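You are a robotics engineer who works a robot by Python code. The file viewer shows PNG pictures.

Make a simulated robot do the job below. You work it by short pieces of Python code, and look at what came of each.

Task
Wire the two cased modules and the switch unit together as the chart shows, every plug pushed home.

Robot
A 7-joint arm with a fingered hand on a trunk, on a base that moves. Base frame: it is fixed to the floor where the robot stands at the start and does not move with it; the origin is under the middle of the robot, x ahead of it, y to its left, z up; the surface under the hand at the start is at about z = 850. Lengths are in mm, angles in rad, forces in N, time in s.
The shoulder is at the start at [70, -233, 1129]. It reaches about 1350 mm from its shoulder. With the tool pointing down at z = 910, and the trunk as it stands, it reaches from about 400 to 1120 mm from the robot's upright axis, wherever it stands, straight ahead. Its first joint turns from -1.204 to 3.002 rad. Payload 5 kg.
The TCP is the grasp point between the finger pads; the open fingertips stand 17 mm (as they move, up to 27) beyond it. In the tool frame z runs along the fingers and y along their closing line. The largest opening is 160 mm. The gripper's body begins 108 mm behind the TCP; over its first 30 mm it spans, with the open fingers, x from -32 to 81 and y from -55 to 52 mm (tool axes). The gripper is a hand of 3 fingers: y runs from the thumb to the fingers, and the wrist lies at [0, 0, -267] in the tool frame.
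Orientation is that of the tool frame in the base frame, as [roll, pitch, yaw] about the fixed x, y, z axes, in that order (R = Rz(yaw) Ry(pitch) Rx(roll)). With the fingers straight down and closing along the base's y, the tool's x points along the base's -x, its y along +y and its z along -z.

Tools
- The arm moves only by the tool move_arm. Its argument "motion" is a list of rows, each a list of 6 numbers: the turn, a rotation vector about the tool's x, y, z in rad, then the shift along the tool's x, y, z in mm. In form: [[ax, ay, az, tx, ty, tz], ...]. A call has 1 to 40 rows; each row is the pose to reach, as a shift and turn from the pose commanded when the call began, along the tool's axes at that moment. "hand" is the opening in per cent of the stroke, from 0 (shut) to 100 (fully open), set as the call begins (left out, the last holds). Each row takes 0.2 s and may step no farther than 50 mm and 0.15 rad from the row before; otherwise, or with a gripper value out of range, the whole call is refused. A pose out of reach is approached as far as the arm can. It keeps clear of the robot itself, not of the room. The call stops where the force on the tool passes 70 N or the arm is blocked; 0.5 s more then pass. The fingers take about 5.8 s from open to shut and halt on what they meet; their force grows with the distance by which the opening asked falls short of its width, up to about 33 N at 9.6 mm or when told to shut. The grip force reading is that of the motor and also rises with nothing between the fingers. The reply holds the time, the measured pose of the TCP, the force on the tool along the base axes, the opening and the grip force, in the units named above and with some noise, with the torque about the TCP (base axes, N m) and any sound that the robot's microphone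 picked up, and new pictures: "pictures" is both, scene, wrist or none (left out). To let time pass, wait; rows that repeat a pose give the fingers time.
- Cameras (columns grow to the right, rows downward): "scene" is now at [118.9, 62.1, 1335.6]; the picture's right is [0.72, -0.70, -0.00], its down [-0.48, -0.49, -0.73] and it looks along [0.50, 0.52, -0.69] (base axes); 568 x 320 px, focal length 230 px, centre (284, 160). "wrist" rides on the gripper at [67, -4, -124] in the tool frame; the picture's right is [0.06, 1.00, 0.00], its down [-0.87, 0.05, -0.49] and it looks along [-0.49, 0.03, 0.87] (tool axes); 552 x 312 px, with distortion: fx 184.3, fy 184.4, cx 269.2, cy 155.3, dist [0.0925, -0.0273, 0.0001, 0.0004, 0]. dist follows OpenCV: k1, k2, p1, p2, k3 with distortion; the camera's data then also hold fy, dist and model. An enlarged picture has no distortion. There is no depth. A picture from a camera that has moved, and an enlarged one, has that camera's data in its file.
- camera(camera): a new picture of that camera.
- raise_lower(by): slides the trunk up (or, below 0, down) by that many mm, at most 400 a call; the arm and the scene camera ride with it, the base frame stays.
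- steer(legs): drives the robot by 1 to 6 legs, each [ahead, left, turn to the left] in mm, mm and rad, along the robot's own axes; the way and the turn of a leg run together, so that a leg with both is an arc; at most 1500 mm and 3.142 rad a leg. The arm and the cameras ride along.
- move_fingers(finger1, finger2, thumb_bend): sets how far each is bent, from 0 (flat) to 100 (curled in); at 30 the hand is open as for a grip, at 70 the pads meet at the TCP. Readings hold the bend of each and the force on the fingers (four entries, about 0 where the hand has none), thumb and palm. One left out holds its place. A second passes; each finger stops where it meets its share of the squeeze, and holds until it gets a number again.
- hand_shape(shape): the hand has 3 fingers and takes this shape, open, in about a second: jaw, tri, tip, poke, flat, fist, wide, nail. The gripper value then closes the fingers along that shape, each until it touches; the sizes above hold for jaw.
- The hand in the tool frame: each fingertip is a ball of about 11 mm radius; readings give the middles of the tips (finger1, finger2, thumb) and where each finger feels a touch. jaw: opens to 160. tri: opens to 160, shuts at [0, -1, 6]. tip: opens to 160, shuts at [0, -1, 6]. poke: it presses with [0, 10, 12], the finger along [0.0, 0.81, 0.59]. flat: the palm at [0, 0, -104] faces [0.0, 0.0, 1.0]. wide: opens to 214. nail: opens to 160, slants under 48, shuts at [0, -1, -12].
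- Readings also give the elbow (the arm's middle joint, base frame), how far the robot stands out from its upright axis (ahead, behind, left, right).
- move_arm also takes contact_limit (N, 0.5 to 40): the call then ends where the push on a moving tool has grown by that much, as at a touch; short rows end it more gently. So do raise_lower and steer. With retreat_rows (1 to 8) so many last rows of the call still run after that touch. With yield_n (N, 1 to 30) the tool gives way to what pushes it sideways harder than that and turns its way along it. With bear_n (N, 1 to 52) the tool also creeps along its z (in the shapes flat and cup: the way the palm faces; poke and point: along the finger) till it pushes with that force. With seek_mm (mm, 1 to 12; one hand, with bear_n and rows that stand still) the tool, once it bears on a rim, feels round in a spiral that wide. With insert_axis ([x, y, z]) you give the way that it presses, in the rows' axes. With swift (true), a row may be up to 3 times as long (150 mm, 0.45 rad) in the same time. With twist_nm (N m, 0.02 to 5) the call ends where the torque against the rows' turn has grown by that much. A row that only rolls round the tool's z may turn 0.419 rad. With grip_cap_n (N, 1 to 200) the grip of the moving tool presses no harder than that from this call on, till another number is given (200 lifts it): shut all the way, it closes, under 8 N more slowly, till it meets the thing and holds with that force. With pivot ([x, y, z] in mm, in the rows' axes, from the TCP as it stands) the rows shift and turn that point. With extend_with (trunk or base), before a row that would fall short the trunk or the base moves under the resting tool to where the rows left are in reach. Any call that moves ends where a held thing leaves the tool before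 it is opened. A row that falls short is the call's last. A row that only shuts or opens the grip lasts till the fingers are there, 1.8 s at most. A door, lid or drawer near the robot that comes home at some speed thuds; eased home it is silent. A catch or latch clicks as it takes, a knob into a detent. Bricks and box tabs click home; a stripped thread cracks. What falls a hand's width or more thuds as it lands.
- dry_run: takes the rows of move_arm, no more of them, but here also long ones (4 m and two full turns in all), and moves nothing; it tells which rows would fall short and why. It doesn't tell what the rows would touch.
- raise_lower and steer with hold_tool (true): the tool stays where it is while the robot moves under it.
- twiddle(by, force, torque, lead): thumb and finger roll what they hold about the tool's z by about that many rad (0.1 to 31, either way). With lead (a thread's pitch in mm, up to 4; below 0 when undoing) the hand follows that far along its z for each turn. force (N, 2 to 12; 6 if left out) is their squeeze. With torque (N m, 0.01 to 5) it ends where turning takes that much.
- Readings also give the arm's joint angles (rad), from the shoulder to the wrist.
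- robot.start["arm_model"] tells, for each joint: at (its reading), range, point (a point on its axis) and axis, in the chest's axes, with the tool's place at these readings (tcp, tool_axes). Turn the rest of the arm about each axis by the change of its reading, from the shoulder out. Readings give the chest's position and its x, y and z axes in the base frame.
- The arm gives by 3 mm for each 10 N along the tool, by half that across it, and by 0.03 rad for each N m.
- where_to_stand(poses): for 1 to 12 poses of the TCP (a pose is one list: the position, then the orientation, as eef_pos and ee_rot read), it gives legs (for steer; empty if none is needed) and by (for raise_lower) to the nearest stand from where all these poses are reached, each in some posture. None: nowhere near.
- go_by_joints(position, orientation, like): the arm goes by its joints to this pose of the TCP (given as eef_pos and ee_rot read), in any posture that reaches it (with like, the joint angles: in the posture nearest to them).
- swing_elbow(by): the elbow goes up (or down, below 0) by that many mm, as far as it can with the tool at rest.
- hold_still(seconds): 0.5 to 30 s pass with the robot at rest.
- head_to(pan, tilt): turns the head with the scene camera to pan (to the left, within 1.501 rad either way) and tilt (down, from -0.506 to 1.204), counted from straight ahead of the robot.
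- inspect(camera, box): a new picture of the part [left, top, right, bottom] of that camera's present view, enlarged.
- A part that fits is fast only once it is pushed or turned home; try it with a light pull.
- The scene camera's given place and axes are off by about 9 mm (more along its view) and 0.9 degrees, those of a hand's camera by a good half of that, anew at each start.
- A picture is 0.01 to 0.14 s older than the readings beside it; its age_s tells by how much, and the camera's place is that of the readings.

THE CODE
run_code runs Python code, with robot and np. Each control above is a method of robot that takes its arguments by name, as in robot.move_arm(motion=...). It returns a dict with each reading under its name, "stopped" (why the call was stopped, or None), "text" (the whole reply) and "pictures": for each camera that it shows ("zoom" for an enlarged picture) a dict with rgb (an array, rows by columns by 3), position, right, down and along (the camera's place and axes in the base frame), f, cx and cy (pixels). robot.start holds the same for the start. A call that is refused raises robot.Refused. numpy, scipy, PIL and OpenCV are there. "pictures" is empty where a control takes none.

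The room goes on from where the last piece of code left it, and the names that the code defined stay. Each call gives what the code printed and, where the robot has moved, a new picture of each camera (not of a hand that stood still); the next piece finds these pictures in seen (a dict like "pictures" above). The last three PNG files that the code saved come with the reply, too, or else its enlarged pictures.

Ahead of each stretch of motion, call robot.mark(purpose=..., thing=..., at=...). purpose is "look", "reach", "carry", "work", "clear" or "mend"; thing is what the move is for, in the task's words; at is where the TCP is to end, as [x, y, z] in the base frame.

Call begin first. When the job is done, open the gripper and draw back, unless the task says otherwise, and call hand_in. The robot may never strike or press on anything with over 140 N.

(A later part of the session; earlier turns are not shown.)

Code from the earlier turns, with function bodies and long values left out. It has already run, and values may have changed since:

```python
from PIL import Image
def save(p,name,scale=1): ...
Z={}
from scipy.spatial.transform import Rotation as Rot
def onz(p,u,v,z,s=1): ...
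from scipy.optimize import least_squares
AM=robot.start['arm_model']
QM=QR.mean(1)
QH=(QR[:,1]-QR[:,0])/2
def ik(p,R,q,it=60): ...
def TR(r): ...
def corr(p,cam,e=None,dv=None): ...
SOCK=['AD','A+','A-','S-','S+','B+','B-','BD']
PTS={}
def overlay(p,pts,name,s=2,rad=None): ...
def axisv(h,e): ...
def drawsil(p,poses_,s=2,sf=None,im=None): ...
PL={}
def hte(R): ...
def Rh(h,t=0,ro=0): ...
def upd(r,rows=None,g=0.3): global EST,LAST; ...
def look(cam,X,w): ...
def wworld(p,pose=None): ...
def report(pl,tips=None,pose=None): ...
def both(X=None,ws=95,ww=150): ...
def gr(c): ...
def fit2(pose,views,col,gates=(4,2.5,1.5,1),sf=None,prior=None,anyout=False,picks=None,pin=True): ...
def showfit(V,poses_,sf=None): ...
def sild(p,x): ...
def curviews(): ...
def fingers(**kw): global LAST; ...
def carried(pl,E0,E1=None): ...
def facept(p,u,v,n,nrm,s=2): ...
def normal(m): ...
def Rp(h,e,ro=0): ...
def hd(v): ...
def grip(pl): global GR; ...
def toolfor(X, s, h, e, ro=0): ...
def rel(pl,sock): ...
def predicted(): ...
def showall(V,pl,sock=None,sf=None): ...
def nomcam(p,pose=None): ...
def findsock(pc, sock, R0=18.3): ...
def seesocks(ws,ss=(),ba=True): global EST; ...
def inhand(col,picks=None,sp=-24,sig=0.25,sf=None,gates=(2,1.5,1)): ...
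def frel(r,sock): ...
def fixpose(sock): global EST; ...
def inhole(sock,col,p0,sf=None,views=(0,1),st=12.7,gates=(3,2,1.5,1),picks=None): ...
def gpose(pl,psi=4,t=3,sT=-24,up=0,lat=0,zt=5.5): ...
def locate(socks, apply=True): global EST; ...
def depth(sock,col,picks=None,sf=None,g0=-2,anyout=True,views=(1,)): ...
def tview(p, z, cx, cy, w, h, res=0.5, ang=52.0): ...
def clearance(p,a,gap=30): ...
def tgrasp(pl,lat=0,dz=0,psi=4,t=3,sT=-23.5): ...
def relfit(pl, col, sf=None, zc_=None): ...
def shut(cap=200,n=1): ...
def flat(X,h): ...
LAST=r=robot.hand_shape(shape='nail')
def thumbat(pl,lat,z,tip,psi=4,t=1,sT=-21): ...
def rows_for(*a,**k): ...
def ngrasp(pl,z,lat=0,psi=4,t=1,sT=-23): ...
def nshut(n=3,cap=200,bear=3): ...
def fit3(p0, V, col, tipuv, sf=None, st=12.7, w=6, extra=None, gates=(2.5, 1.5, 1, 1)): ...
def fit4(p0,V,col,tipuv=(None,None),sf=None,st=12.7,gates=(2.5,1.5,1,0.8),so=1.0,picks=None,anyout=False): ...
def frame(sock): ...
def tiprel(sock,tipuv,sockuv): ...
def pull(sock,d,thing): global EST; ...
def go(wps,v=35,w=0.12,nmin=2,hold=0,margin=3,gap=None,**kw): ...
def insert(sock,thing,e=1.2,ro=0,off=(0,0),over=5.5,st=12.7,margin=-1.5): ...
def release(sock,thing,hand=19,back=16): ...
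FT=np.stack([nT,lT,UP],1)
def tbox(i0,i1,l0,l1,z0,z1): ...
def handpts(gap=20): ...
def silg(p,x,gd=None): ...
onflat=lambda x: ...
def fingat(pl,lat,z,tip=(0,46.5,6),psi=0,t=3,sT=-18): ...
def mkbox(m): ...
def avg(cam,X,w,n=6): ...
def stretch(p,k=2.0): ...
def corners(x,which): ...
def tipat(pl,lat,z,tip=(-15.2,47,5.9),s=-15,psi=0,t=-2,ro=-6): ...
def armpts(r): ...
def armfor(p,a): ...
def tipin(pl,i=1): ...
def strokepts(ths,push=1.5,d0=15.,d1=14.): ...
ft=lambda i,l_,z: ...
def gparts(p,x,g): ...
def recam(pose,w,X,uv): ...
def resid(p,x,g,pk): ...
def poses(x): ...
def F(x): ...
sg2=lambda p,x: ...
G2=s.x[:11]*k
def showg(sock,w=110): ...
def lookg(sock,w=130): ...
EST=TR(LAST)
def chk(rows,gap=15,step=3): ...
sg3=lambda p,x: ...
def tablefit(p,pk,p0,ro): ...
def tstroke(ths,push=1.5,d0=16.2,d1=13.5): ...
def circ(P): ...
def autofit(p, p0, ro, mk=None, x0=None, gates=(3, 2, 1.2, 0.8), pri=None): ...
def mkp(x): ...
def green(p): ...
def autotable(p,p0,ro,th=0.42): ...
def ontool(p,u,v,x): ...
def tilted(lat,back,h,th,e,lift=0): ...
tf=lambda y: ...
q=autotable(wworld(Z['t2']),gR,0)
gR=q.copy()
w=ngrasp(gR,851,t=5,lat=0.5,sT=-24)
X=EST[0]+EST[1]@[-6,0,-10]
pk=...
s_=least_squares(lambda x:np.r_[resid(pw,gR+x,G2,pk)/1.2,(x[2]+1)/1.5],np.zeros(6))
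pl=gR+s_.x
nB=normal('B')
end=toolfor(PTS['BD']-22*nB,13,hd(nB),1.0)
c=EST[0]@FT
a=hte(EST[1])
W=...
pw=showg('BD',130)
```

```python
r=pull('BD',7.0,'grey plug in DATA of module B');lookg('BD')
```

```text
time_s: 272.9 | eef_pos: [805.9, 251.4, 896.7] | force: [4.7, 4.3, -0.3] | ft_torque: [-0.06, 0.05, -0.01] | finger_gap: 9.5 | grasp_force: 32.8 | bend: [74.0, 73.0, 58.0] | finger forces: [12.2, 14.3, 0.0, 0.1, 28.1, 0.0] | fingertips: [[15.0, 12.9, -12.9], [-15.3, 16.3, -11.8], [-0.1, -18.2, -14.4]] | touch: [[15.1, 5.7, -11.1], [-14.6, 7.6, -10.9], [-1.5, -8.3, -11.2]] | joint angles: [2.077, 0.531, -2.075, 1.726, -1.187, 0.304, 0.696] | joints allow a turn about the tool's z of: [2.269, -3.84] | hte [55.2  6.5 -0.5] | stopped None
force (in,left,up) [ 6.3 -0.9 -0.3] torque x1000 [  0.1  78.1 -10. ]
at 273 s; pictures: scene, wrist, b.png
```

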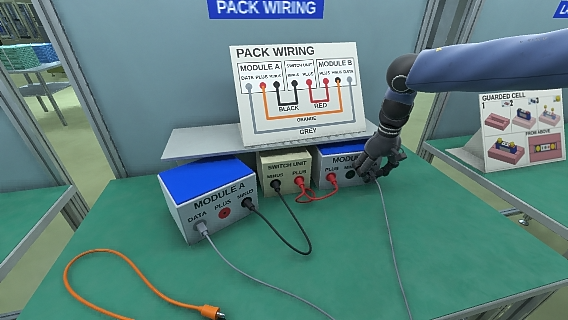

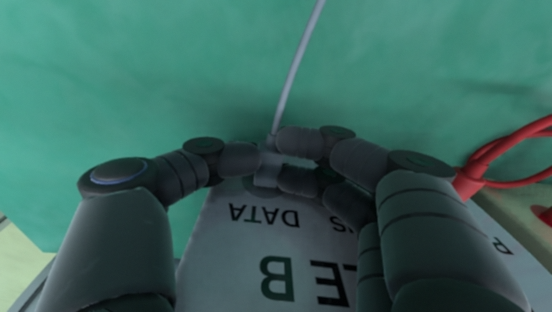

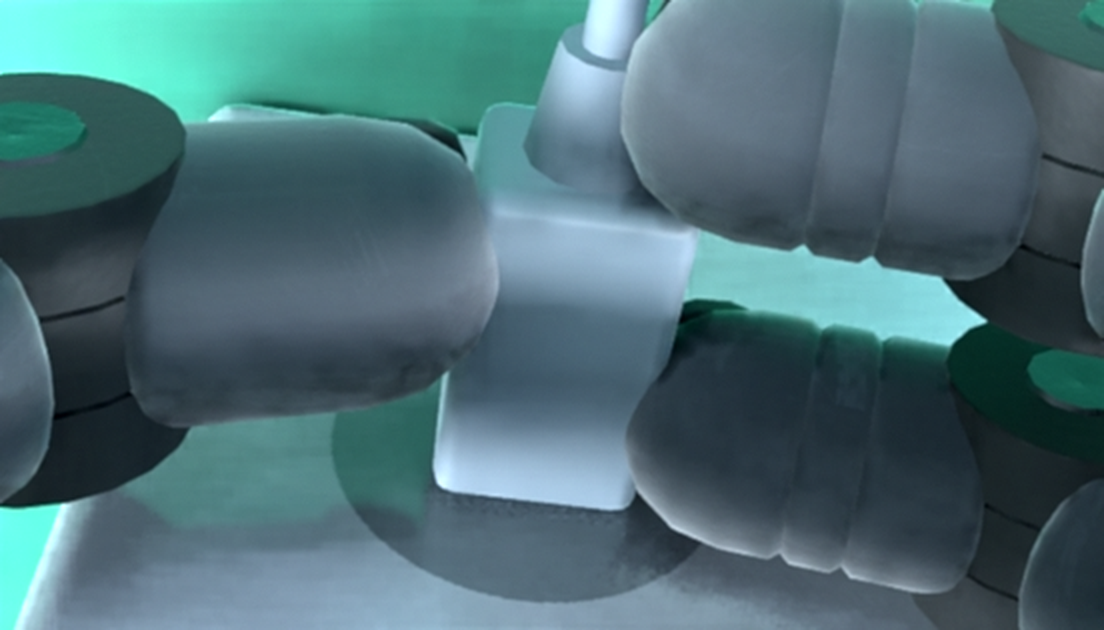

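```python
EST=TR(LAST);r=release('BD','grey plug in DATA of module B')
print(LAST['text'])
ps=robot.camera(camera='scene')['pictures']['scene'];save(ps,'a.png',2);pc=corr(ps,'scene')
print('orange cord',[(onz(pc,u,v,853)).round()[:2].tolist() for u,v in[(195,307),(165,297),(140,274),(120,255),(100,249),(78,256),(65,275),(72,294),(95,308),(128,319)]])
print('grey cord',[(onz(pc,u,v,852)@FT).round()[:2].tolist() for u,v in[(245,274),(290,291),(333,318),(410,318),(396,270)]])
print('table left edge',[(onz(pc,u,v,850)@FT).round()[:2].tolist() for u,v in[(110,180),(18,318)]])
print(PL['o1'][:3]@FT,PL['o2'][:3]@FT,pc['position'])
```

```text
least 2.1
time_s: 276.7 | eef_pos: [793.9, 237.7, 930.4] | force: [-0.3, 0.4, -0.5] | ft_torque: [0.0, 0.02, -0.05] | finger_gap: 31.1 | grasp_force: 0.0 | bend: [67.0, 67.0, 53.0] | finger forces: [0.0, 0.1, 0.0, 0.1, 0.0, 0.1] | fingertips: [[14.9, 26.4, -12.0], [-15.1, 26.0, -12.4], [0.5, -27.1, -12.8]] | joint angles: [2.117, 0.557, -2.053, 1.761, -1.225, 0.33, 0.703] | joints allow a turn about the tool's z of: [2.269, -3.84] | hte [55.2  6.6 -0.5] | stopped None
time_s: 276.7
eef_pos: [793.9, 237.7, 930.4]
ee_rot: [-3.133, 0.115, -2.179]
force: [-0.3, 0.4, -0.5]
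ft_torque: [0.0, 0.02, -0.05]
finger_gap: 31.1
grasp_force: 0.0
shape: nail
bend: [67.0, 67.0, 53.0]
finger forces: [0.0, 0.1, 0.0, 0.1, 0.0, 0.1]
fingertips: [[14.9, 26.4, -12.0], [-15.1, 26.0, -12.4], [0.5, -27.1, -12.8]]
joint angles: [2.117, 0.557, -2.053, 1.761, -1.225, 0.33, 0.703]
elbow: [675.9, -210.2, 1368.2]
joints allow a turn about the tool's z of: [2.269, -3.84]
trunk travel left (down, up): [-518.0, 422.0]
robot x, y, heading: [1.1, -2.9, 0.484]
stands out: [862.0, 280.0, 280.0, 602.0]
chest position: [6.5, -1.2, 1127.4]
chest axes: [[0.8842, 0.4671, -0.0046], [-0.4671, 0.8842, 0.0035], [0.0058, -0.001, 1.0]]
head pan, tilt: [0.202, 0.562]
orange cord [[197.0, 380.0], [167.0, 448.0], [156.0, 544.0], [146.0, 636.0], [120.0, 696.0], [78.0, 715.0], [44.0, 677.0], [42.0, 611.0], [65.0, 539.0], [100.0, 464.0]]
grey cord [[471.0, -33.0], [408.0, -126.0], [336.0, -196.0], [301.0, -346.0], [398.0, -384.0]]
table left edge [[961.0, 423.0], [484.0, 420.0]]
[393.6  29.1 861. ] [358.7  48.3 861. ] [ 123.6   80.6 1363.4]
at 277 s; pictures: scene, wrist, a.png
```

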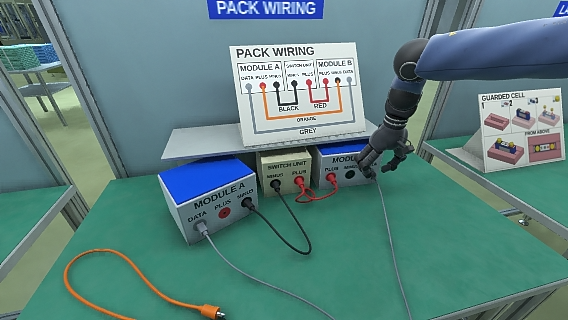

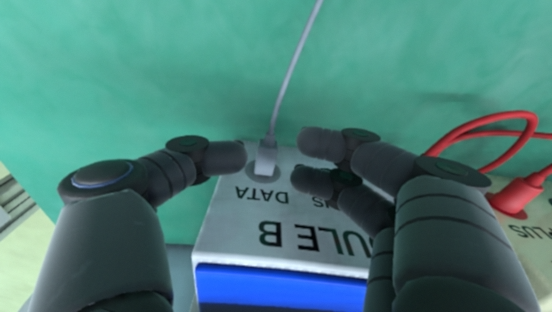

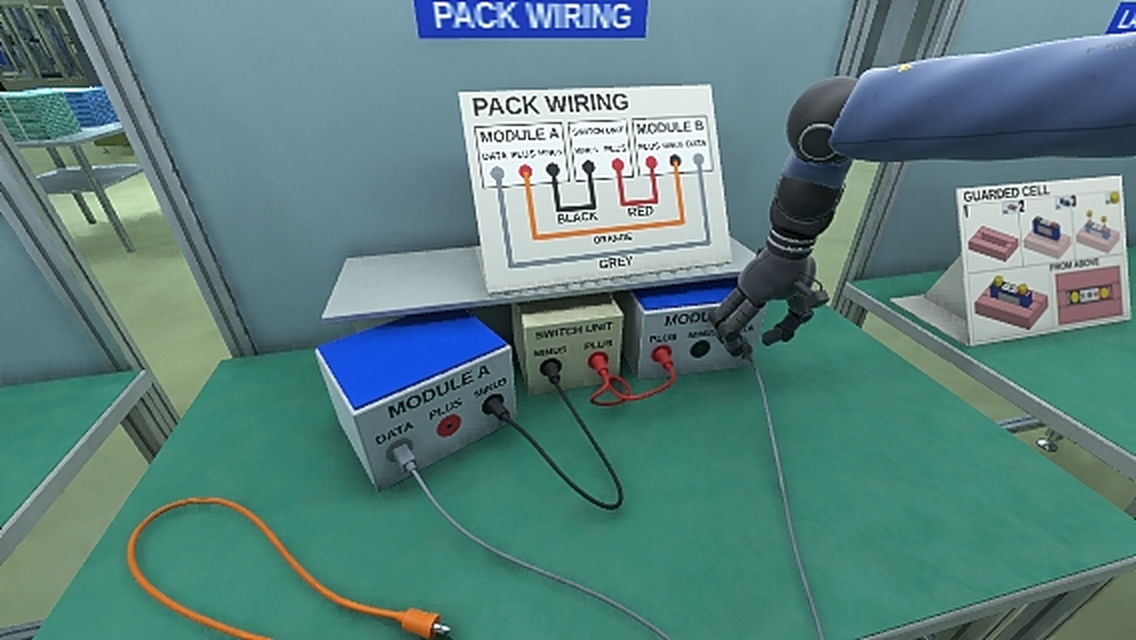

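```python
o1=np.array([217,330,861,-65.6,3.]);o2=np.array([180.6,313.7,861,-65.9,3.])
w=ngrasp(o2,877,t=6)
W=[(ft(560,-350,970),[30,6,0]),(ft(430,-80,960),[-30,6,0]),w]
print(robot.dry_run(motion=rows_for(W,v=45,w=0.14,start=EST))['text'])
print(AM)
def stand_eval(i_,l_,turn,dz):
    b=ft(i_,l_,0);Rb=Rot.from_euler('z',turn,degrees=True).as_matrix();c=np.array([b[0],b[1],1127+dz])+Rb@[5,0,0]
    q=np.array(LAST['joint angles']);out=[]
    for p,a in [((372,477,896),(82,7,0)),((300,380,940),(10,6,0)),((207,352,851),(-61,6,0)),((171,335,851),(-62,6,0)),((450,300,950),(0,6,0)),((752,297,896),(54,7,0))]:
        q,err,pts=ik(Rb.T@(np.array(p)-c),Rb.T@Rh(*a),q,40);out.append((err,np.min(QH-np.abs(q-QM)),q.copy(),pts@Rb.T+c))
    return out
import time;t0=time.time()
for dz in(0,200):
  for l_ in(0,200,350,500):
    for turn in(-10,10,28,50,70):
        o=stand_eval(0,l_,turn,dz);print(dz,l_,turn,[(round(float(o[k][0])),round(float(o[k][1]),2),round(float(o[k][2][6]),2)) for k in(0,2,3,5)])
print(time.time()-t0)
```

```text
would fall short: row 15, 16, 17, 18, 19, 20, 21, 22 (row 15: joint 5, 7 at its end (1 is at the shoulder); short by 25.0 mm and 0.087 rad; another posture of the arm reaches the last pose; with extend_with the robot looks for a place from which the rows are in reach)
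fingertips at the last pose, as now bent (base frame): [[188.0, 363.0, 887.0], [202.0, 337.0, 890.0], [148.0, 325.0, 890.0]]
{'at': [2.64435, 0.35797, -2.15321, 1.64061, -1.46102, 0.95958, 1.02835], 'range': [[-1.15192, 2.96706], [-0.40143, 2.56563], [-2.56563, 2.56563], [0.03491, 2.51327], [-1.46608, 1.46608], [-2.00713, 2.00713], [-3.00197, 3.00197]], 'point': [[65.9, -142.1, 1.2], [65.9, -230.0, 1.4], [140.6, -288.7, 140.6], [338.5, -396.0, 465.0], [607.4, -65.7, 469.5], [673.8, -105.8, 416.0], [674.1, -106.1, 361.0]], 'axis': [[0.0, -1.0, 0.0028], [0.8806, -0.0013, -0.4738], [0.4437, -0.348, 0.8258], [-0.6442, 0.5167, 0.5639], [0.4861, -0.2926, 0.8234], [0.5163, 0.8564, -0.0005], [0.0064, -0.0044, -1.0]], 'slides': [False, False, False, False, False, False, False], 'tcp': [675.5, -107.0, 149.3], 'tool_axes': [[-1.0, 0.0001, -0.0064], [0.0001, 1.0, -0.0044], [0.0064, -0.0044, -1.0]]}
0 0 -10 [(152, 0.0, 0.8), (234, 0.0, 3.0), (263, 0.0, 3.0), (0, 0.09, 0.59)]
0 0 10 [(0, 0.11, 0.92), (156, 0.0, 3.0), (192, 0.0, 3.0), (0, 0.42, 0.76)]
0 0 28 [(0, 0.39, 1.07), (184, 0.0, 3.0), (207, 0.0, 3.0), (0, 0.35, 0.84)]
0 0 50 [(0, 0.34, 1.23), (233, 0.0, 3.0), (258, 0.0, 3.0), (0, 0.2, 0.89)]
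0 0 70 [(0, 0.15, 1.34), (292, 0.0, 3.0), (330, 0.0, 3.0), (141, 0.0, 0.85)]
0 200 -10 [(0, 0.07, 0.51), (62, 0.0, 3.0), (85, 0.0, 3.0), (0, 0.13, 0.24)]
0 200 10 [(0, 0.4, 0.68), (105, 0.0, 3.0), (129, 0.0, 3.0), (0, 0.36, 0.4)]
0 200 28 [(0, 0.41, 0.8), (144, 0.0, 3.0), (170, 0.0, 3.0), (0, 0.29, 0.46)]
0 200 50 [(0, 0.25, 0.91), (223, 0.0, 3.0), (282, 0.0, 3.0), (0, 0.1, 0.46)]
0 200 70 [(0, 0.08, 0.96), (326, 0.0, 3.0), (396, 0.0, 3.0), (0, 0.06, 0.42)]
0 350 -10 [(0, 0.21, 0.28), (14, 0.0, 3.0), (33, 0.0, 3.0), (0, 0.02, 0.15)]
0 350 10 [(0, 0.43, 0.43), (51, 0.0, 3.0), (73, 0.0, 3.0), (0, 0.31, 0.08)]
0 350 28 [(0, 0.36, 0.53), (83, 0.0, 3.0), (107, 0.0, 3.0), (0, 0.25, 0.15)]
0 350 50 [(0, 0.2, 0.59), (154, 0.0, 3.0), (214, 0.0, 3.0), (0, 0.06, 0.12)]
0 350 70 [(147, 0.0, 0.57), (308, 0.0, 3.0), (355, 0.0, 3.0), (0, 0.45, 0.25)]
0 500 -10 [(0, 0.3, 0.03), (0, 0.21, 2.8), (0, 0.13, 2.88), (255, 0.0, 0.81)]
0 500 10 [(0, 0.39, 0.16), (0, 0.06, 2.94), (5, 0.0, 3.0), (95, 0.0, -0.05)]
0 500 28 [(0, 0.31, 0.22), (8, 0.0, 3.0), (27, 0.0, 3.0), (0, 0.2, -0.21)]
0 500 50 [(0, 0.08, 0.23), (21, 0.0, 3.0), (67, 0.0, 3.0), (0, 0.06, -0.23)]
0 500 70 [(0, 0.25, 0.21), (84, 0.0, 2.98), (147, 0.0, 3.0), (0, 0.5, 0.02)]
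200 0 -10 [(207, 0.0, 0.62), (198, 0.0, 3.0), (218, 0.0, 3.0), (0, 0.08, 0.48)]
200 0 10 [(0, 0.07, 0.82), (136, 0.0, 3.0), (167, 0.0, 3.0), (0, 0.42, 0.69)]
200 0 28 [(0, 0.35, 1.0), (180, 0.0, 3.0), (201, 0.0, 3.0), (0, 0.39, 0.79)]
200 0 50 [(0, 0.39, 1.16), (217, 0.0, 3.0), (240, 0.0, 3.0), (0, 0.3, 0.84)]
200 0 70 [(0, 0.21, 1.27), (258, 0.0, 3.0), (284, 0.0, 3.0), (0, 0.14, 0.8)]
200 200 -10 [(0, 0.03, 0.39), (52, 0.0, 3.0), (78, 0.0, 3.0), (0, 0.13, 0.15)]
200 200 10 [(0, 0.36, 0.6), (93, 0.0, 3.0), (116, 0.0, 3.0), (0, 0.4, 0.34)]
200 200 28 [(0, 0.41, 0.73), (131, 0.0, 3.0), (156, 0.0, 3.0), (0, 0.36, 0.42)]
200 200 50 [(0, 0.31, 0.84), (173, 0.0, 3.0), (205, 0.0, 3.0), (0, 0.27, 0.42)]
200 200 70 [(0, 0.14, 0.87), (241, 0.0, 3.0), (295, 0.0, 3.0), (0, 0.25, 0.37)]
200 350 -10 [(0, 0.18, 0.19), (5, 0.0, 3.0), (22, 0.0, 3.0), (2, 0.0, 0.11)]
200 350 10 [(0, 0.42, 0.36), (40, 0.0, 3.0), (61, 0.0, 3.0), (0, 0.37, 0.04)]
200 350 28 [(0, 0.39, 0.45), (72, 0.0, 3.0), (96, 0.0, 3.0), (0, 0.35, 0.12)]
200 350 50 [(0, 0.3, 0.51), (99, 0.0, 3.0), (145, 0.0, 3.0), (0, 0.26, 0.11)]
200 350 70 [(0, 0.16, 0.48), (135, 0.0, 3.0), (188, 0.0, 3.0), (0, 0.5, 0.17)]
200 500 -10 [(0, 0.29, -0.05), (0, 0.26, 2.75), (0, 0.17, 2.83), (273, 0.0, 0.76)]
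200 500 10 [(0, 0.41, 0.09), (0, 0.1, 2.9), (0, 0.02, 2.98), (42, 0.0, 0.0)]
200 500 28 [(0, 0.37, 0.16), (0, 0.01, 3.0), (16, 0.0, 3.0), (0, 0.32, -0.21)]
200 500 50 [(0, 0.26, 0.17), (6, 0.0, 3.0), (25, 0.0, 3.0), (0, 0.25, -0.21)]
200 500 70 [(0, 0.23, 0.11), (0, 0.02, 2.94), (41, 0.0, 3.0), (0, 0.71, 0.05)]
3.369572639465332
at 277 s; pictures: scene, wrist
```

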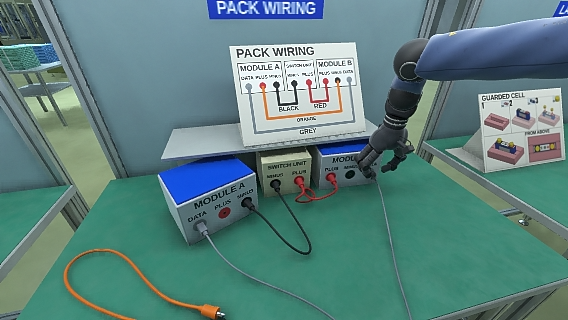

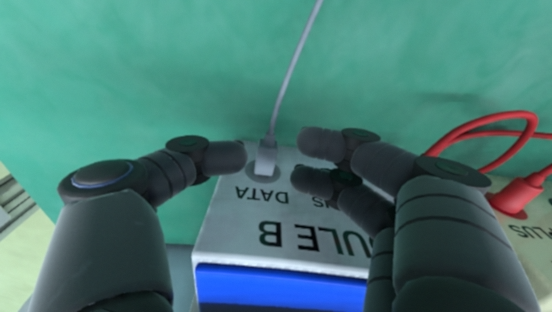

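```python
for dz in(0,):
 for i_ in(-30,-70):
  for l_ in(500,550,600,650):
    for turn in(15,28,40,52):
        o=stand_eval(i_,l_,turn,dz);sh=o[5][3][1]
        print(i_,l_,turn,[(round(float(o[k][0])),round(float(o[k][1]),2),round(float(o[k][2][6]),2)) for k in(0,2,3,5)],'dist',round(np.linalg.norm(sh[:2]-[752,297])),'qB',o[5][2].round(2).tolist(),'q2',o[3][2].round(2).tolist())
```

```text
-30 500 15 [(0, 0.37, 0.16), (0, 0.05, 2.95), (7, 0.0, 3.0), (119, 0.0, -0.02)] dist 1063 qB [1.81, 0.08, -2.57, 0.41, -0.94, 1.16, -0.02] q2 [2.13, 0.46, -2.07, 2.24, -1.19, 0.24, 3.0]
-30 500 28 [(0, 0.31, 0.2), (3, 0.0, 3.0), (21, 0.0, 3.0), (0, 0.2, -0.26)] dist 1014 qB [1.88, 0.48, -2.35, 0.64, -1.27, 0.71, -0.26] q2 [2.19, 0.71, -2.16, 2.36, -1.24, 0.22, 3.0]
-30 500 40 [(0, 0.23, 0.22), (11, 0.0, 3.0), (31, 0.0, 3.0), (0, 0.15, -0.22)] dist 977 qB [1.99, 0.83, -2.31, 0.86, -1.31, 0.51, -0.22] q2 [2.33, 0.96, -2.3, 2.47, -1.31, 0.2, 3.0]
-30 500 52 [(0, 0.08, 0.21), (18, 0.0, 3.0), (50, 0.0, 3.0), (0, 0.06, -0.26)] dist 948 qB [2.17, 1.15, -2.34, 0.97, -1.41, 0.35, -0.26] q2 [2.58, 1.25, -2.49, 2.51, -1.47, 0.2, 3.0]
-30 550 15 [(0, 0.36, 0.06), (0, 0.16, 2.84), (0, 0.08, 2.92), (253, 0.0, 0.31)] dist 1096 qB [1.78, 0.1, -2.57, 0.31, -0.52, 1.36, 0.31] q2 [2.15, 0.52, -2.13, 2.19, -1.19, 0.24, 2.92]
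-30 550 28 [(0, 0.3, 0.1), (0, 0.11, 2.9), (0, 0.02, 2.98), (85, 0.0, -0.24)] dist 1048 qB [1.81, 0.37, -2.57, 0.4, -1.12, 1.08, -0.24] q2 [2.23, 0.78, -2.23, 2.32, -1.25, 0.21, 2.98]
-30 550 40 [(0, 0.21, 0.12), (0, 0.08, 2.92), (2, 0.0, 3.0), (0, 0.14, -0.38)] dist 1012 qB [1.92, 0.75, -2.39, 0.6, -1.33, 0.67, -0.38] q2 [2.37, 1.05, -2.36, 2.42, -1.36, 0.19, 3.0]
-30 550 52 [(0, 0.04, 0.1), (74, 0.0, 2.92), (84, 0.0, 3.0), (0, 0.06, -0.4)] dist 985 qB [2.08, 1.08, -2.36, 0.75, -1.41, 0.45, -0.4] q2 [2.71, 1.38, -2.57, 2.51, -1.47, 0.2, 3.0]
-30 600 15 [(0, 0.34, -0.04), (0, 0.26, 2.73), (0, 0.2, 2.8), (285, 0.0, 0.72)] dist 1130 qB [1.78, 0.21, -2.57, 0.33, -0.01, 1.38, 0.72] q2 [2.15, 0.57, -2.16, 2.14, -1.2, 0.24, 2.8]
-30 600 28 [(0, 0.28, 0.0), (0, 0.19, 2.77), (0, 0.15, 2.85), (262, 0.0, 0.06)] dist 1084 qB [1.82, 0.38, -2.57, 0.34, -0.72, 1.32, 0.06] q2 [2.25, 0.85, -2.27, 2.26, -1.28, 0.2, 2.85]
-30 600 40 [(0, 0.19, 0.01), (0, 0.07, 2.79), (0, 0.05, 2.87), (151, 0.0, -0.33)] dist 1048 qB [1.85, 0.63, -2.57, 0.37, -1.14, 1.12, -0.33] q2 [2.42, 1.13, -2.41, 2.36, -1.41, 0.18, 2.87]
-30 600 52 [(0, 0.0, -0.02), (175, 0.0, 2.77), (212, 0.0, 2.85), (1, 0.0, -0.56)] dist 1023 qB [1.94, 0.94, -2.57, 0.41, -1.37, 0.79, -0.56] q2 [2.33, 1.54, -2.04, 2.45, -1.47, 0.21, 2.85]
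-30 650 15 [(0, 0.33, -0.13), (0, 0.25, 2.62), (0, 0.25, 2.69), (307, 0.0, 0.7)] dist 1166 qB [1.78, 0.23, -2.57, 0.33, -0.0, 1.38, 0.7] q2 [2.15, 0.62, -2.2, 2.07, -1.22, 0.24, 2.69]
-30 650 28 [(0, 0.27, -0.1), (0, 0.17, 2.65), (0, 0.16, 2.72), (302, 0.0, 0.66)] dist 1120 qB [1.63, 0.38, -2.57, 0.03, -0.01, 1.6, 0.66] q2 [2.26, 0.91, -2.3, 2.19, -1.31, 0.2, 2.72]
-30 650 40 [(0, 0.17, -0.1), (0, 0.03, 2.66), (0, 0.0, 2.73), (323, 0.0, -0.03)] dist 1086 qB [1.85, 0.64, -2.57, 0.3, -0.74, 1.38, -0.03] q2 [2.47, 1.21, -2.46, 2.28, -1.46, 0.16, 2.73]
-30 650 52 [(12, 0.0, -0.14), (236, 0.0, 2.63), (232, 0.0, 2.7), (337, 0.0, -0.37)] dist 1062 qB [1.98, 0.88, -2.57, 0.34, -1.08, 1.26, -0.37] q2 [1.57, 1.62, -1.27, 2.37, -1.47, 0.17, 2.7]
-70 500 15 [(0, 0.37, 0.12), (0, 0.09, 2.92), (0, 0.0, 3.0), (237, 0.0, 0.32)] dist 1093 qB [1.79, 0.04, -2.57, 0.33, -0.57, 1.33, 0.32] q2 [2.12, 0.4, -2.08, 2.15, -1.18, 0.27, 3.0]
-70 500 28 [(0, 0.32, 0.17), (0, 0.02, 2.98), (14, 0.0, 3.0), (34, 0.0, -0.21)] dist 1044 qB [1.81, 0.33, -2.57, 0.42, -1.16, 1.01, -0.21] q2 [2.17, 0.67, -2.15, 2.28, -1.24, 0.23, 3.0]
-70 500 40 [(0, 0.24, 0.2), (4, 0.0, 3.0), (23, 0.0, 3.0), (0, 0.15, -0.28)] dist 1006 qB [1.93, 0.72, -2.35, 0.67, -1.31, 0.62, -0.28] q2 [2.28, 0.92, -2.27, 2.39, -1.31, 0.21, 3.0]
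-70 500 52 [(0, 0.11, 0.19), (7, 0.0, 3.0), (27, 0.0, 3.0), (0, 0.08, -0.29)] dist 976 qB [2.08, 1.05, -2.34, 0.83, -1.38, 0.43, -0.29] q2 [2.49, 1.2, -2.44, 2.48, -1.45, 0.2, 3.0]
-70 550 15 [(0, 0.36, 0.03), (0, 0.19, 2.81), (0, 0.11, 2.89), (269, 0.0, 0.79)] dist 1126 qB [1.75, 0.15, -2.57, 0.33, 0.01, 1.41, 0.79] q2 [2.13, 0.46, -2.12, 2.11, -1.19, 0.26, 2.89]
-70 550 28 [(0, 0.3, 0.08), (0, 0.13, 2.87), (0, 0.05, 2.95), (227, 0.0, 0.05)] dist 1077 qB [1.82, 0.32, -2.57, 0.36, -0.8, 1.27, 0.05] q2 [2.2, 0.73, -2.21, 2.23, -1.24, 0.23, 2.95]
-70 550 40 [(0, 0.22, 0.09), (0, 0.1, 2.9), (0, 0.02, 2.98), (59, 0.0, -0.35)] dist 1040 qB [1.83, 0.59, -2.57, 0.37, -1.23, 1.0, -0.35] q2 [2.33, 0.99, -2.33, 2.34, -1.34, 0.2, 2.98]
-70 550 52 [(0, 0.08, 0.08), (18, 0.0, 2.9), (34, 0.0, 2.99), (0, 0.08, -0.46)] dist 1012 qB [1.97, 0.95, -2.41, 0.54, -1.39, 0.61, -0.46] q2 [2.64, 1.29, -2.57, 2.43, -1.47, 0.18, 2.99]
-70 600 15 [(0, 0.34, -0.07), (0, 0.27, 2.7), (0, 0.22, 2.78), (300, 0.0, 0.75)] dist 1159 qB [1.78, 0.18, -2.57, 0.33, -0.01, 1.38, 0.75] q2 [2.13, 0.52, -2.15, 2.05, -1.2, 0.26, 2.78]
-70 600 28 [(0, 0.29, -0.02), (0, 0.2, 2.75), (0, 0.17, 2.83), (308, 0.0, 0.71)] dist 1112 qB [1.74, 0.38, -2.57, 0.17, -0.02, 1.47, 0.71] q2 [2.21, 0.79, -2.25, 2.18, -1.27, 0.22, 2.83]
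-70 600 40 [(0, 0.21, -0.01), (0, 0.1, 2.77), (0, 0.09, 2.85), (277, 0.0, -0.07)] dist 1076 qB [1.85, 0.58, -2.57, 0.34, -0.86, 1.29, -0.07] q2 [2.36, 1.07, -2.38, 2.28, -1.38, 0.19, 2.85]
-70 600 52 [(0, 0.05, -0.04), (94, 0.0, 2.76), (114, 0.0, 2.84), (219, 0.0, -0.38)] dist 1049 qB [1.91, 0.84, -2.57, 0.34, -1.17, 1.14, -0.38] q2 [2.68, 1.42, -2.54, 2.36, -1.47, 0.16, 2.84]
-70 650 15 [(0, 0.33, -0.16), (0, 0.26, 2.6), (0, 0.25, 2.67), (310, 0.0, 0.72)] dist 1194 qB [1.66, 0.12, -2.57, 0.03, -0.01, 1.54, 0.72] q2 [2.13, 0.56, -2.19, 1.99, -1.21, 0.27, 2.67]
-70 650 28 [(0, 0.27, -0.12), (0, 0.19, 2.64), (0, 0.18, 2.71), (330, 0.0, 0.7)] dist 1147 qB [1.8, 0.46, -2.57, 0.33, -0.0, 1.39, 0.7] q2 [2.22, 0.85, -2.29, 2.11, -1.29, 0.22, 2.71]
-70 650 40 [(0, 0.19, -0.12), (0, 0.07, 2.65), (0, 0.05, 2.72), (296, 0.0, 0.69)] dist 1112 qB [1.63, 0.61, -2.57, 0.03, 0.02, 1.61, 0.69] q2 [2.4, 1.14, -2.42, 2.21, -1.42, 0.17, 2.72]
-70 650 52 [(0, 0.03, -0.15), (163, 0.0, 2.62), (216, 0.0, 2.69), (392, 0.0, -0.11)] dist 1087 qB [1.93, 0.85, -2.57, 0.26, -0.81, 1.42, -0.11] q2 [2.31, 1.54, -2.05, 2.29, -1.47, 0.14, 2.69]
at 277 s; pictures: none, as the robot has not moved
```

```python
robot.mark(purpose='look',thing='floor to the left, before driving to the orange lead',at=EST[0].tolist())
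r=robot.head_to(pan=1.25,tilt=1.1);LAST=r
ph=r['pictures']['scene'];pc=corr(ph,'scene')
t=np.linspace(0,2*np.pi,60);pts=[ft(i_,l_,z)+280*np.array([np.cos(a),np.sin(a),0]) for i_,l_,z in[(0,0,300),(-40,450,0)] for a in t]
overlay(pc,pts,'a.png')
```

```text
at 278 s; pictures: scene, wrist, a.png
```

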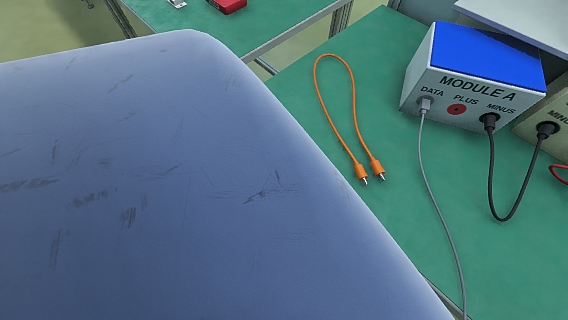

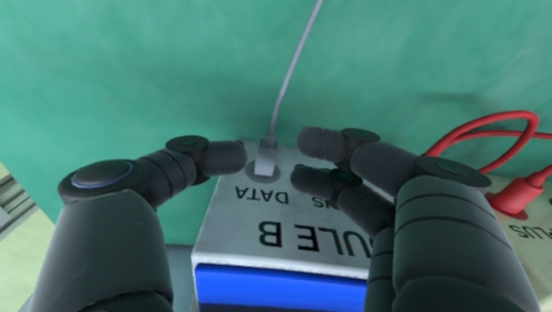

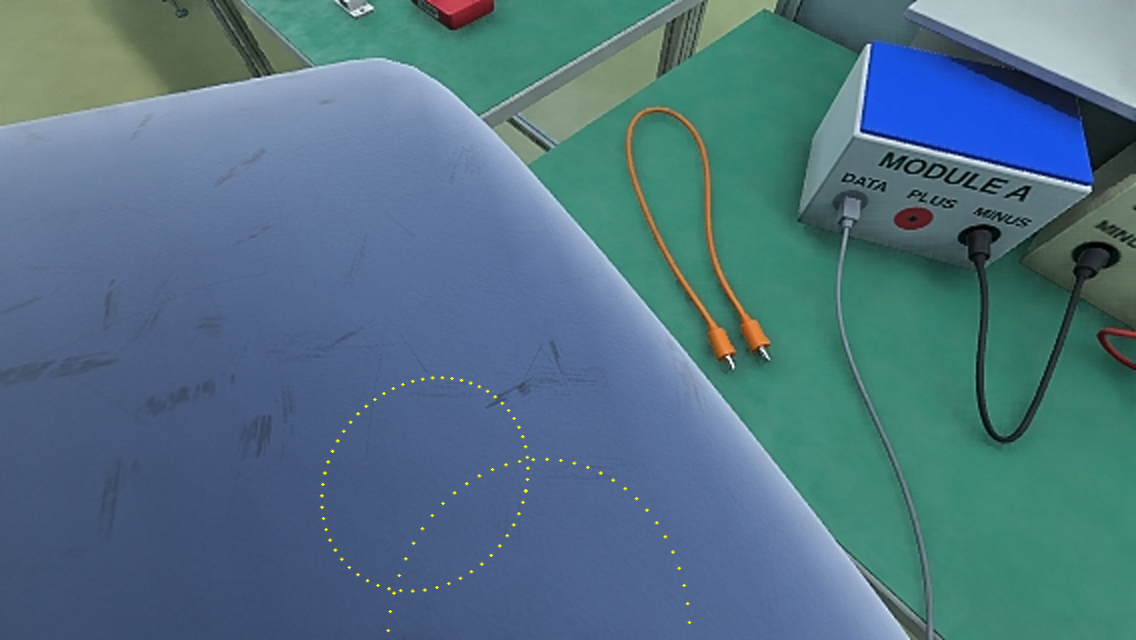

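```python
Z['t1']=look('scene',[195,335,861],95);V=[corr(Z['t1'],'scene')]
oo=[]
for o_ in(o1,o2):
    q,e=fit2(o_,V,'red',pin=False,gates=(5,3,1.5,1),prior=lambda x:np.repeat([(x[2]-16*np.sin(np.radians(x[4]))-860)/0.3,(x[4]-2)/1],60));oo.append(q);print(q,e)
Image.fromarray(drawsil(V[0],oo)).save('a.png')
print('edge',(onz(pc,870,580,850,2)@FT).round(),(onz(pc,535,160,850,2)@FT).round(),(onz(pc,485,118,850,2)@FT).round(),(onz(pc,310,62,850,2)@FT).round(),'leg foot',(onz(pc,182,12,0,2)@FT).round())
for l_ in(350,400,450,500,550):
    for turn in(-40,-25,-10,5):
        o=stand_eval(-30,l_,turn,0)
        print(l_,turn,[(round(float(o[k][0])),round(float(o[k][1]),2),round(float(o[k][2][6]),2)) for k in(0,2,3)],'qA',o[0][2].round(2).tolist(),'q2',o[3][2].round(2).tolist())
```

```text
[214.4 327.6 860.6 -66.    2. ] 0.0
[177.8 311.5 860.6 -66.3   2. ] 0.0
edge [ 282. -171.  850.] [407. 421. 850.] [410. 539. 850.] [285. 843. 850.] leg foot [ 359. 3138.    0.]
350 -40 [(304, 0.0, 0.11), (153, 0.0, 2.81), (122, 0.0, 2.89)] qA [2.21, -0.4, -1.69, 1.36, -0.97, 0.57, 0.11] q2 [2.2, -0.4, -1.62, 1.9, -1.13, 0.35, 2.89]
350 -25 [(97, 0.0, 0.12), (0, 0.01, 2.91), (0, 0.0, 3.0)] qA [2.06, -0.4, -1.75, 1.37, -1.09, 0.5, 0.12] q2 [2.11, -0.36, -1.7, 1.98, -1.17, 0.32, 3.0]
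350 -10 [(0, 0.16, 0.25), (8, 0.0, 3.0), (25, 0.0, 3.0)] qA [2.05, -0.24, -1.85, 1.53, -1.06, 0.45, 0.25] q2 [2.01, -0.14, -1.73, 2.09, -1.27, 0.27, 3.0]
350 5 [(0, 0.43, 0.37), (33, 0.0, 3.0), (53, 0.0, 3.0)] qA [2.06, 0.04, -1.94, 1.7, -1.04, 0.4, 0.37] q2 [1.99, 0.1, -1.77, 2.22, -1.3, 0.25, 3.0]
400 -40 [(299, 0.0, 0.0), (126, 0.0, 2.7), (92, 0.0, 2.79)] qA [2.16, -0.4, -1.72, 1.28, -1.01, 0.59, 0.0] q2 [2.15, -0.4, -1.66, 1.85, -1.16, 0.34, 2.79]
400 -25 [(78, 0.0, 0.03), (0, 0.06, 2.82), (0, 0.09, 2.91)] qA [2.04, -0.4, -1.79, 1.31, -1.1, 0.52, 0.03] q2 [2.1, -0.31, -1.75, 1.95, -1.16, 0.32, 2.91]
400 -10 [(0, 0.2, 0.17), (0, 0.04, 2.96), (8, 0.0, 3.0)] qA [2.04, -0.21, -1.88, 1.48, -1.06, 0.47, 0.17] q2 [2.06, -0.08, -1.81, 2.07, -1.19, 0.29, 3.0]
400 5 [(0, 0.42, 0.28), (15, 0.0, 3.0), (34, 0.0, 3.0)] qA [2.05, 0.08, -1.96, 1.66, -1.05, 0.42, 0.28] q2 [2.03, 0.17, -1.85, 2.2, -1.25, 0.26, 3.0]
450 -40 [(300, 0.0, -0.09), (103, 0.0, 2.6), (65, 0.0, 2.68)] qA [2.13, -0.4, -1.76, 1.19, -1.04, 0.62, -0.09] q2 [2.12, -0.4, -1.7, 1.79, -1.17, 0.34, 2.68]
450 -25 [(66, 0.0, -0.06), (0, 0.1, 2.73), (0, 0.14, 2.82)] qA [2.03, -0.4, -1.83, 1.23, -1.11, 0.55, -0.06] q2 [2.09, -0.26, -1.8, 1.91, -1.16, 0.33, 2.82]
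450 -10 [(0, 0.22, 0.08), (0, 0.14, 2.87), (0, 0.05, 2.95)] qA [2.02, -0.18, -1.92, 1.43, -1.06, 0.5, 0.08] q2 [2.09, -0.04, -1.89, 2.04, -1.14, 0.3, 2.95]
450 5 [(0, 0.41, 0.2), (0, 0.01, 2.99), (14, 0.0, 3.0)] qA [2.04, 0.12, -1.99, 1.61, -1.06, 0.43, 0.2] q2 [2.07, 0.22, -1.94, 2.18, -1.2, 0.26, 3.0]
500 -40 [(308, 0.0, -0.18), (85, 0.0, 2.5), (43, 0.0, 2.58)] qA [2.11, -0.4, -1.82, 1.1, -1.05, 0.66, -0.18] q2 [2.1, -0.4, -1.74, 1.72, -1.18, 0.35, 2.58]
500 -25 [(62, 0.0, -0.15), (0, 0.13, 2.64), (0, 0.17, 2.72)] qA [2.01, -0.4, -1.88, 1.15, -1.11, 0.59, -0.15] q2 [2.09, -0.23, -1.84, 1.85, -1.15, 0.34, 2.72]
500 -10 [(0, 0.24, -0.0), (0, 0.23, 2.77), (0, 0.15, 2.85)] qA [2.01, -0.16, -1.95, 1.36, -1.07, 0.53, -0.0] q2 [2.09, 0.01, -1.94, 2.0, -1.14, 0.31, 2.85]
500 5 [(0, 0.4, 0.11), (0, 0.12, 2.88), (0, 0.03, 2.97)] qA [2.03, 0.15, -2.02, 1.56, -1.07, 0.45, 0.11] q2 [2.11, 0.27, -2.02, 2.14, -1.15, 0.27, 2.97]
550 -40 [(325, 0.0, -0.25), (73, 0.0, 2.4), (26, 0.0, 2.49)] qA [2.09, -0.4, -1.89, 1.01, -1.04, 0.72, -0.25] q2 [2.08, -0.4, -1.78, 1.65, -1.18, 0.36, 2.49]
550 -25 [(70, 0.0, -0.24), (0, 0.16, 2.55), (0, 0.21, 2.63)] qA [2.0, -0.4, -1.94, 1.05, -1.12, 0.65, -0.24] q2 [2.08, -0.2, -1.89, 1.8, -1.15, 0.35, 2.63]
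550 -10 [(0, 0.25, -0.1), (0, 0.32, 2.67), (0, 0.25, 2.75)] qA [2.0, -0.15, -1.99, 1.28, -1.08, 0.56, -0.1] q2 [2.09, 0.06, -1.98, 1.94, -1.13, 0.31, 2.75]
550 5 [(0, 0.38, 0.01), (0, 0.22, 2.78), (0, 0.14, 2.86)] qA [2.02, 0.17, -2.04, 1.49, -1.08, 0.48, 0.01] q2 [2.11, 0.33, -2.07, 2.1, -1.16, 0.27, 2.86]
at 278 s; pictures: a.png
```

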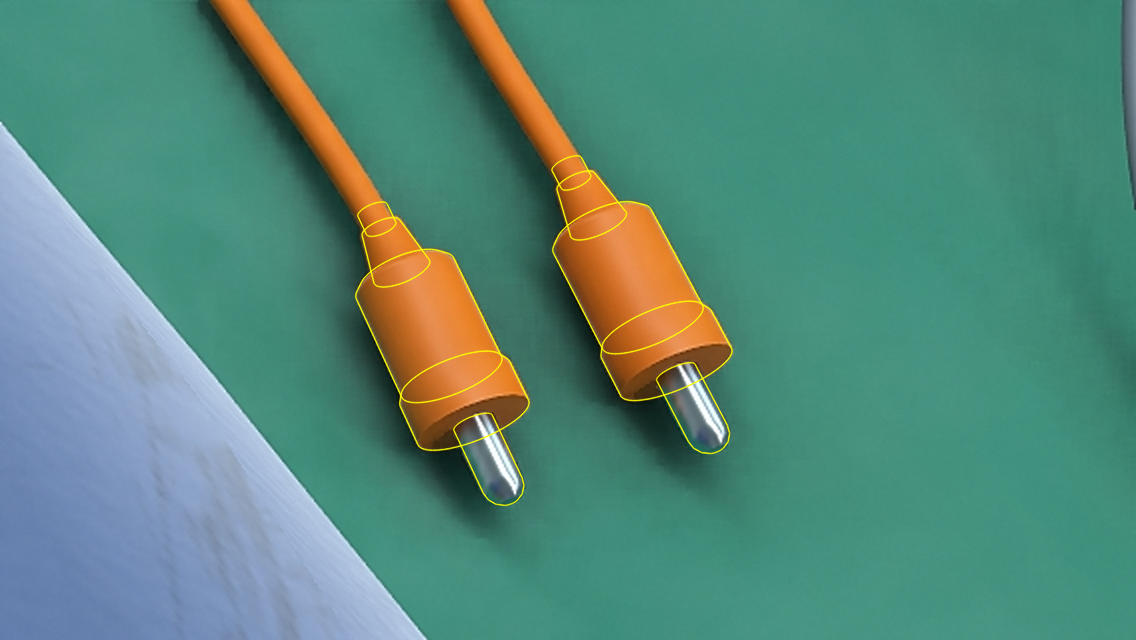

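```python
def leg_to(i_,l_,turn):
    x,y_,h=LAST['robot x, y, heading'];b=ft(i_,l_,0);ph_=np.radians(turn)-h
    D=Rot.from_euler('z',-(h+ph_/2)).apply(b-[x,y_,0])/np.sinc(ph_/2/np.pi);return [float(D[0]),float(D[1]),float(ph_)]
def sweep(leg):
    x,y_,h=LAST['robot x, y, heading'];b0=np.array([x,y_,0]);a=hte(EST[1])
    for u in(0.03,0.08,0.2,0.4,0.6,0.8,1):
        ph_=leg[2]*u;b=b0+Rot.from_euler('z',h+ph_/2).apply([leg[0]*u,leg[1]*u,0])*np.sinc(ph_/2/np.pi);p=b+Rot.from_euler('z',ph_).apply(EST[0]-b0)
        print(u,(b@FT).round(),(p@FT).round(),{k:float(v[0]) for k,v in clearance(p,a+[np.degrees(ph_),0,0]).items()})
    return p
leg=leg_to(-35,525,-8);print(leg);p=sweep(leg)
robot.mark(purpose='reach',thing='orange lead',at=p.tolist())
r=robot.steer(legs=[leg]);print(r['text']);upd(r)
r=robot.head_to(pan=0.25,tilt=0.6);LAST=r;print(np.r_[r['robot x, y, heading'][:2],0]@FT)
pc=corr(r['pictures']['scene'],'scene');overlay(pc,[PTS[s_] for s_ in SOCK]+[o_[:3] for o_ in oo],'a.png')
```

```text
[-388.83043057500686, 370.89174303766254, -0.6236263401595463]
0.03 [-7. 12.  0.] [ 656. -484.  930.] {'B': 34.9}
0.08 [-16.  38.   0.] [ 631. -479.  930.] {'B': 59.0}
0.2 [-35. 100.   0.] [ 573. -464.  930.] {}
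0.4 [-55. 205.   0.] [ 478. -430.  930.] {}
0.6 [-62. 312.   0.] [ 388. -384.  930.] {}
0.8 [-55. 419.   0.] [ 304. -327.  930.] {}
1 [-35. 525.   0.] [ 229. -260.  930.] {}
time_s: 281.9
eef_pos: [339.1, 36.0, 930.6]
ee_rot: [-3.13, 0.115, -2.8]
force: [0.4, -0.5, 0.0]
ft_torque: [-0.02, 0.0, -0.02]
finger_gap: 31.1
grasp_force: 0.0
shape: nail
bend: [67.0, 67.0, 53.0]
finger forces: [0.0, 0.0, 0.0, 0.0, 0.0, 0.1]
fingertips: [[14.9, 26.4, -12.0], [-15.1, 26.0, -12.4], [0.5, -27.1, -12.8]]
joint angles: [2.117, 0.557, -2.053, 1.761, -1.225, 0.33, 0.703]
elbow: [-18.5, -259.2, 1371.2]
trunk travel left (down, up): [-518.0, 422.0]
robot x, y, heading: [-444.8, 301.4, -0.135]
stands out: [862.0, 280.0, 280.0, 601.0]
chest position: [-440.6, 300.3, 1128.0]
chest axes: [[0.9907, -0.1358, -0.0045], [0.1358, 0.9907, 0.0033], [0.004, -0.0039, 1.0]]
head pan, tilt: [1.25, 1.1]
time_s: 281.9 | eef_pos: [339.1, 36.0, 930.6] | force: [0.4, -0.5, 0.0] | ft_torque: [-0.02, 0.0, -0.02] | finger_gap: 31.1 | grasp_force: 0.0 | bend: [67.0, 67.0, 53.0] | finger forces: [0.0, 0.0, 0.0, 0.0, 0.0, 0.1] | fingertips: [[14.9, 26.4, -12.0], [-15.1, 26.0, -12.4], [0.5, -27.1, -12.8]] | joint angles: [2.117, 0.557, -2.053, 1.761, -1.225, 0.33, 0.703] | hte [19.6  6.6 -0.7] | stopped None
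[-30.7 536.1   0. ]
at 284 s; pictures: scene, wrist, a.png
```

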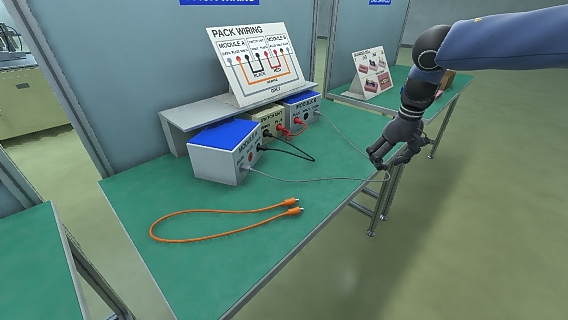

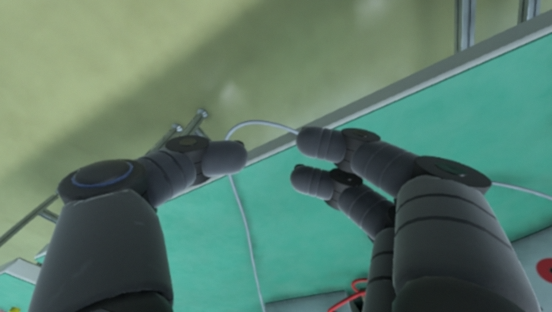

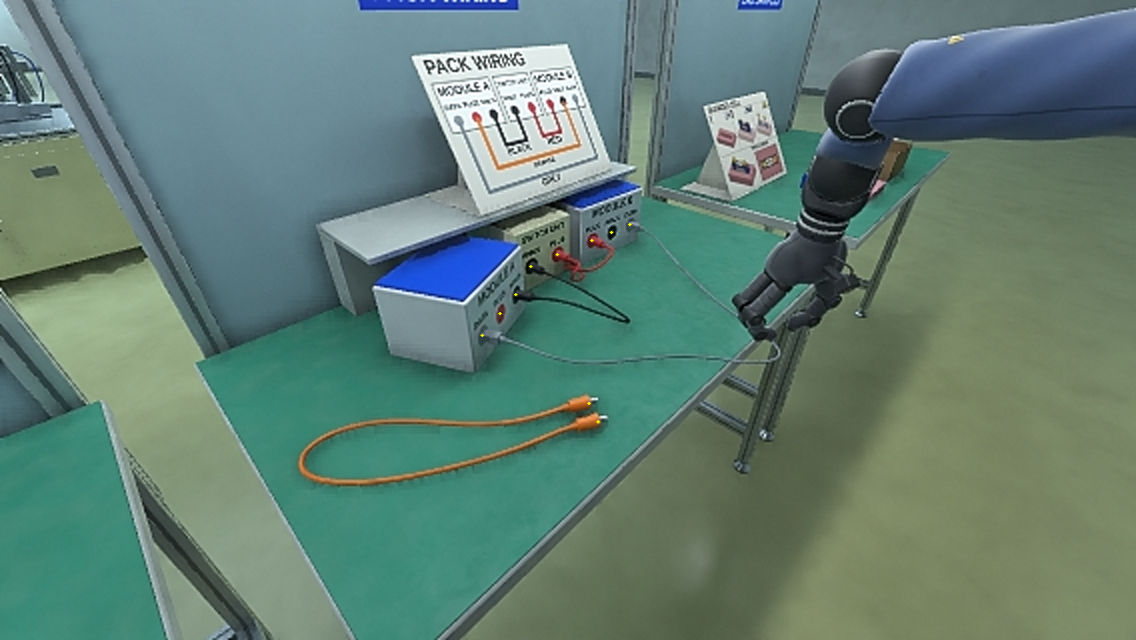

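```python
o1,o2=[np.r_[(a_[:3]+b_[:3])/2,b_[3:5]] for a_,b_ in zip((o1,o2),oo)];TH=(-0.3,-47.9,5.3)
w=thumbat(o1,-20,890,TH,psi=4,t=3,sT=-19)
W=[(ft(320,-120,945),[-20,5,0]),(ft(405,20,925),[-55,4,0]),w]
rows=rows_for(W,v=35,start=EST);print(robot.dry_run(motion=rows)['text']);chk(rows,72)
print(robot.dry_run(motion=rows_for(W+[ngrasp(o2,851,t=6)],v=35,start=EST))['text'])
robot.mark(purpose='reach',thing='first orange plug',at=w[0].tolist())
r=go(W,v=35,gap=72,hand=45)
both(o1[:3]-15*axisv(o1[3],0),70,170)
q1=relfit(o1,'red',zc_=860.3)
Image.fromarray(drawsil(wworld(Z['t2']),[q1,o2+np.r_[(q1-o1)[:3],0,0]])).save('b.png')
```

```text
every row is in reach
fingertips at the last pose, as now bent (base frame): [[248.0, 386.0, 906.0], [263.0, 359.0, 908.0], [209.0, 348.0, 908.0]]
[ 247. -230.  935.] wrist [ 215. -171. 1286.] [2.12, 0.53, -2.03, 1.78, -1.25, 0.33, 0.85] {}
[ 277. -186.  942.] wrist [ 251. -126. 1293.] [2.11, 0.47, -1.97, 1.8, -1.29, 0.33, 1.18] {}
[ 317. -125.  945.] wrist [ 297.  -65. 1296.] [2.09, 0.38, -1.91, 1.82, -1.33, 0.34, 1.61] {}
[358. -47. 940.] wrist [ 344.   10. 1292.] [2.06, 0.26, -1.83, 1.84, -1.36, 0.35, 2.07] {}
[398.  14. 928.] wrist [ 389.   66. 1280.] [2.02, 0.16, -1.78, 1.82, -1.39, 0.35, 2.43] {}
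[428.  35. 895.] wrist [ 421.   77. 1250.] [1.96, 0.1, -1.78, 1.77, -1.38, 0.33, 2.6] {}
every row is in reach
fingertips at the last pose, as now bent (base frame): [[187.0, 359.0, 861.0], [201.0, 333.0, 864.0], [147.0, 322.0, 864.0]]
least clearance (99,)
time_s: 287.4 | eef_pos: [232.8, 358.8, 895.2] | force: [0.8, 0.1, -1.0] | ft_torque: [-0.02, -0.01, 0.01] | finger_gap: 72.3 | grasp_force: 0.1 | bend: [52.0, 52.0, 52.0] | finger forces: [0.0, 0.0, 0.0, 0.0, 0.0, 0.1] | fingertips: [[15.6, 47.5, 6.9], [-15.2, 47.0, 6.6], [0.1, -47.8, 4.8]] | joint angles: [2.065, 0.079, -1.902, 1.798, -1.23, 0.391, 2.644] | joints allow a turn about the tool's z of: [0.349, -5.236] | hte [-62.    3.   -0.3] | stopped None
plug [215.7 329.3 861.  -65.8   2.1] psi 3.9 tips (s,lat,up) [[-39.0, 74.0, 27.7], [-8.3, 75.6, 28.5], [-17.2, -20.0, 30.2]]
at 287 s; pictures: scene, wrist, a.png, b.png
```

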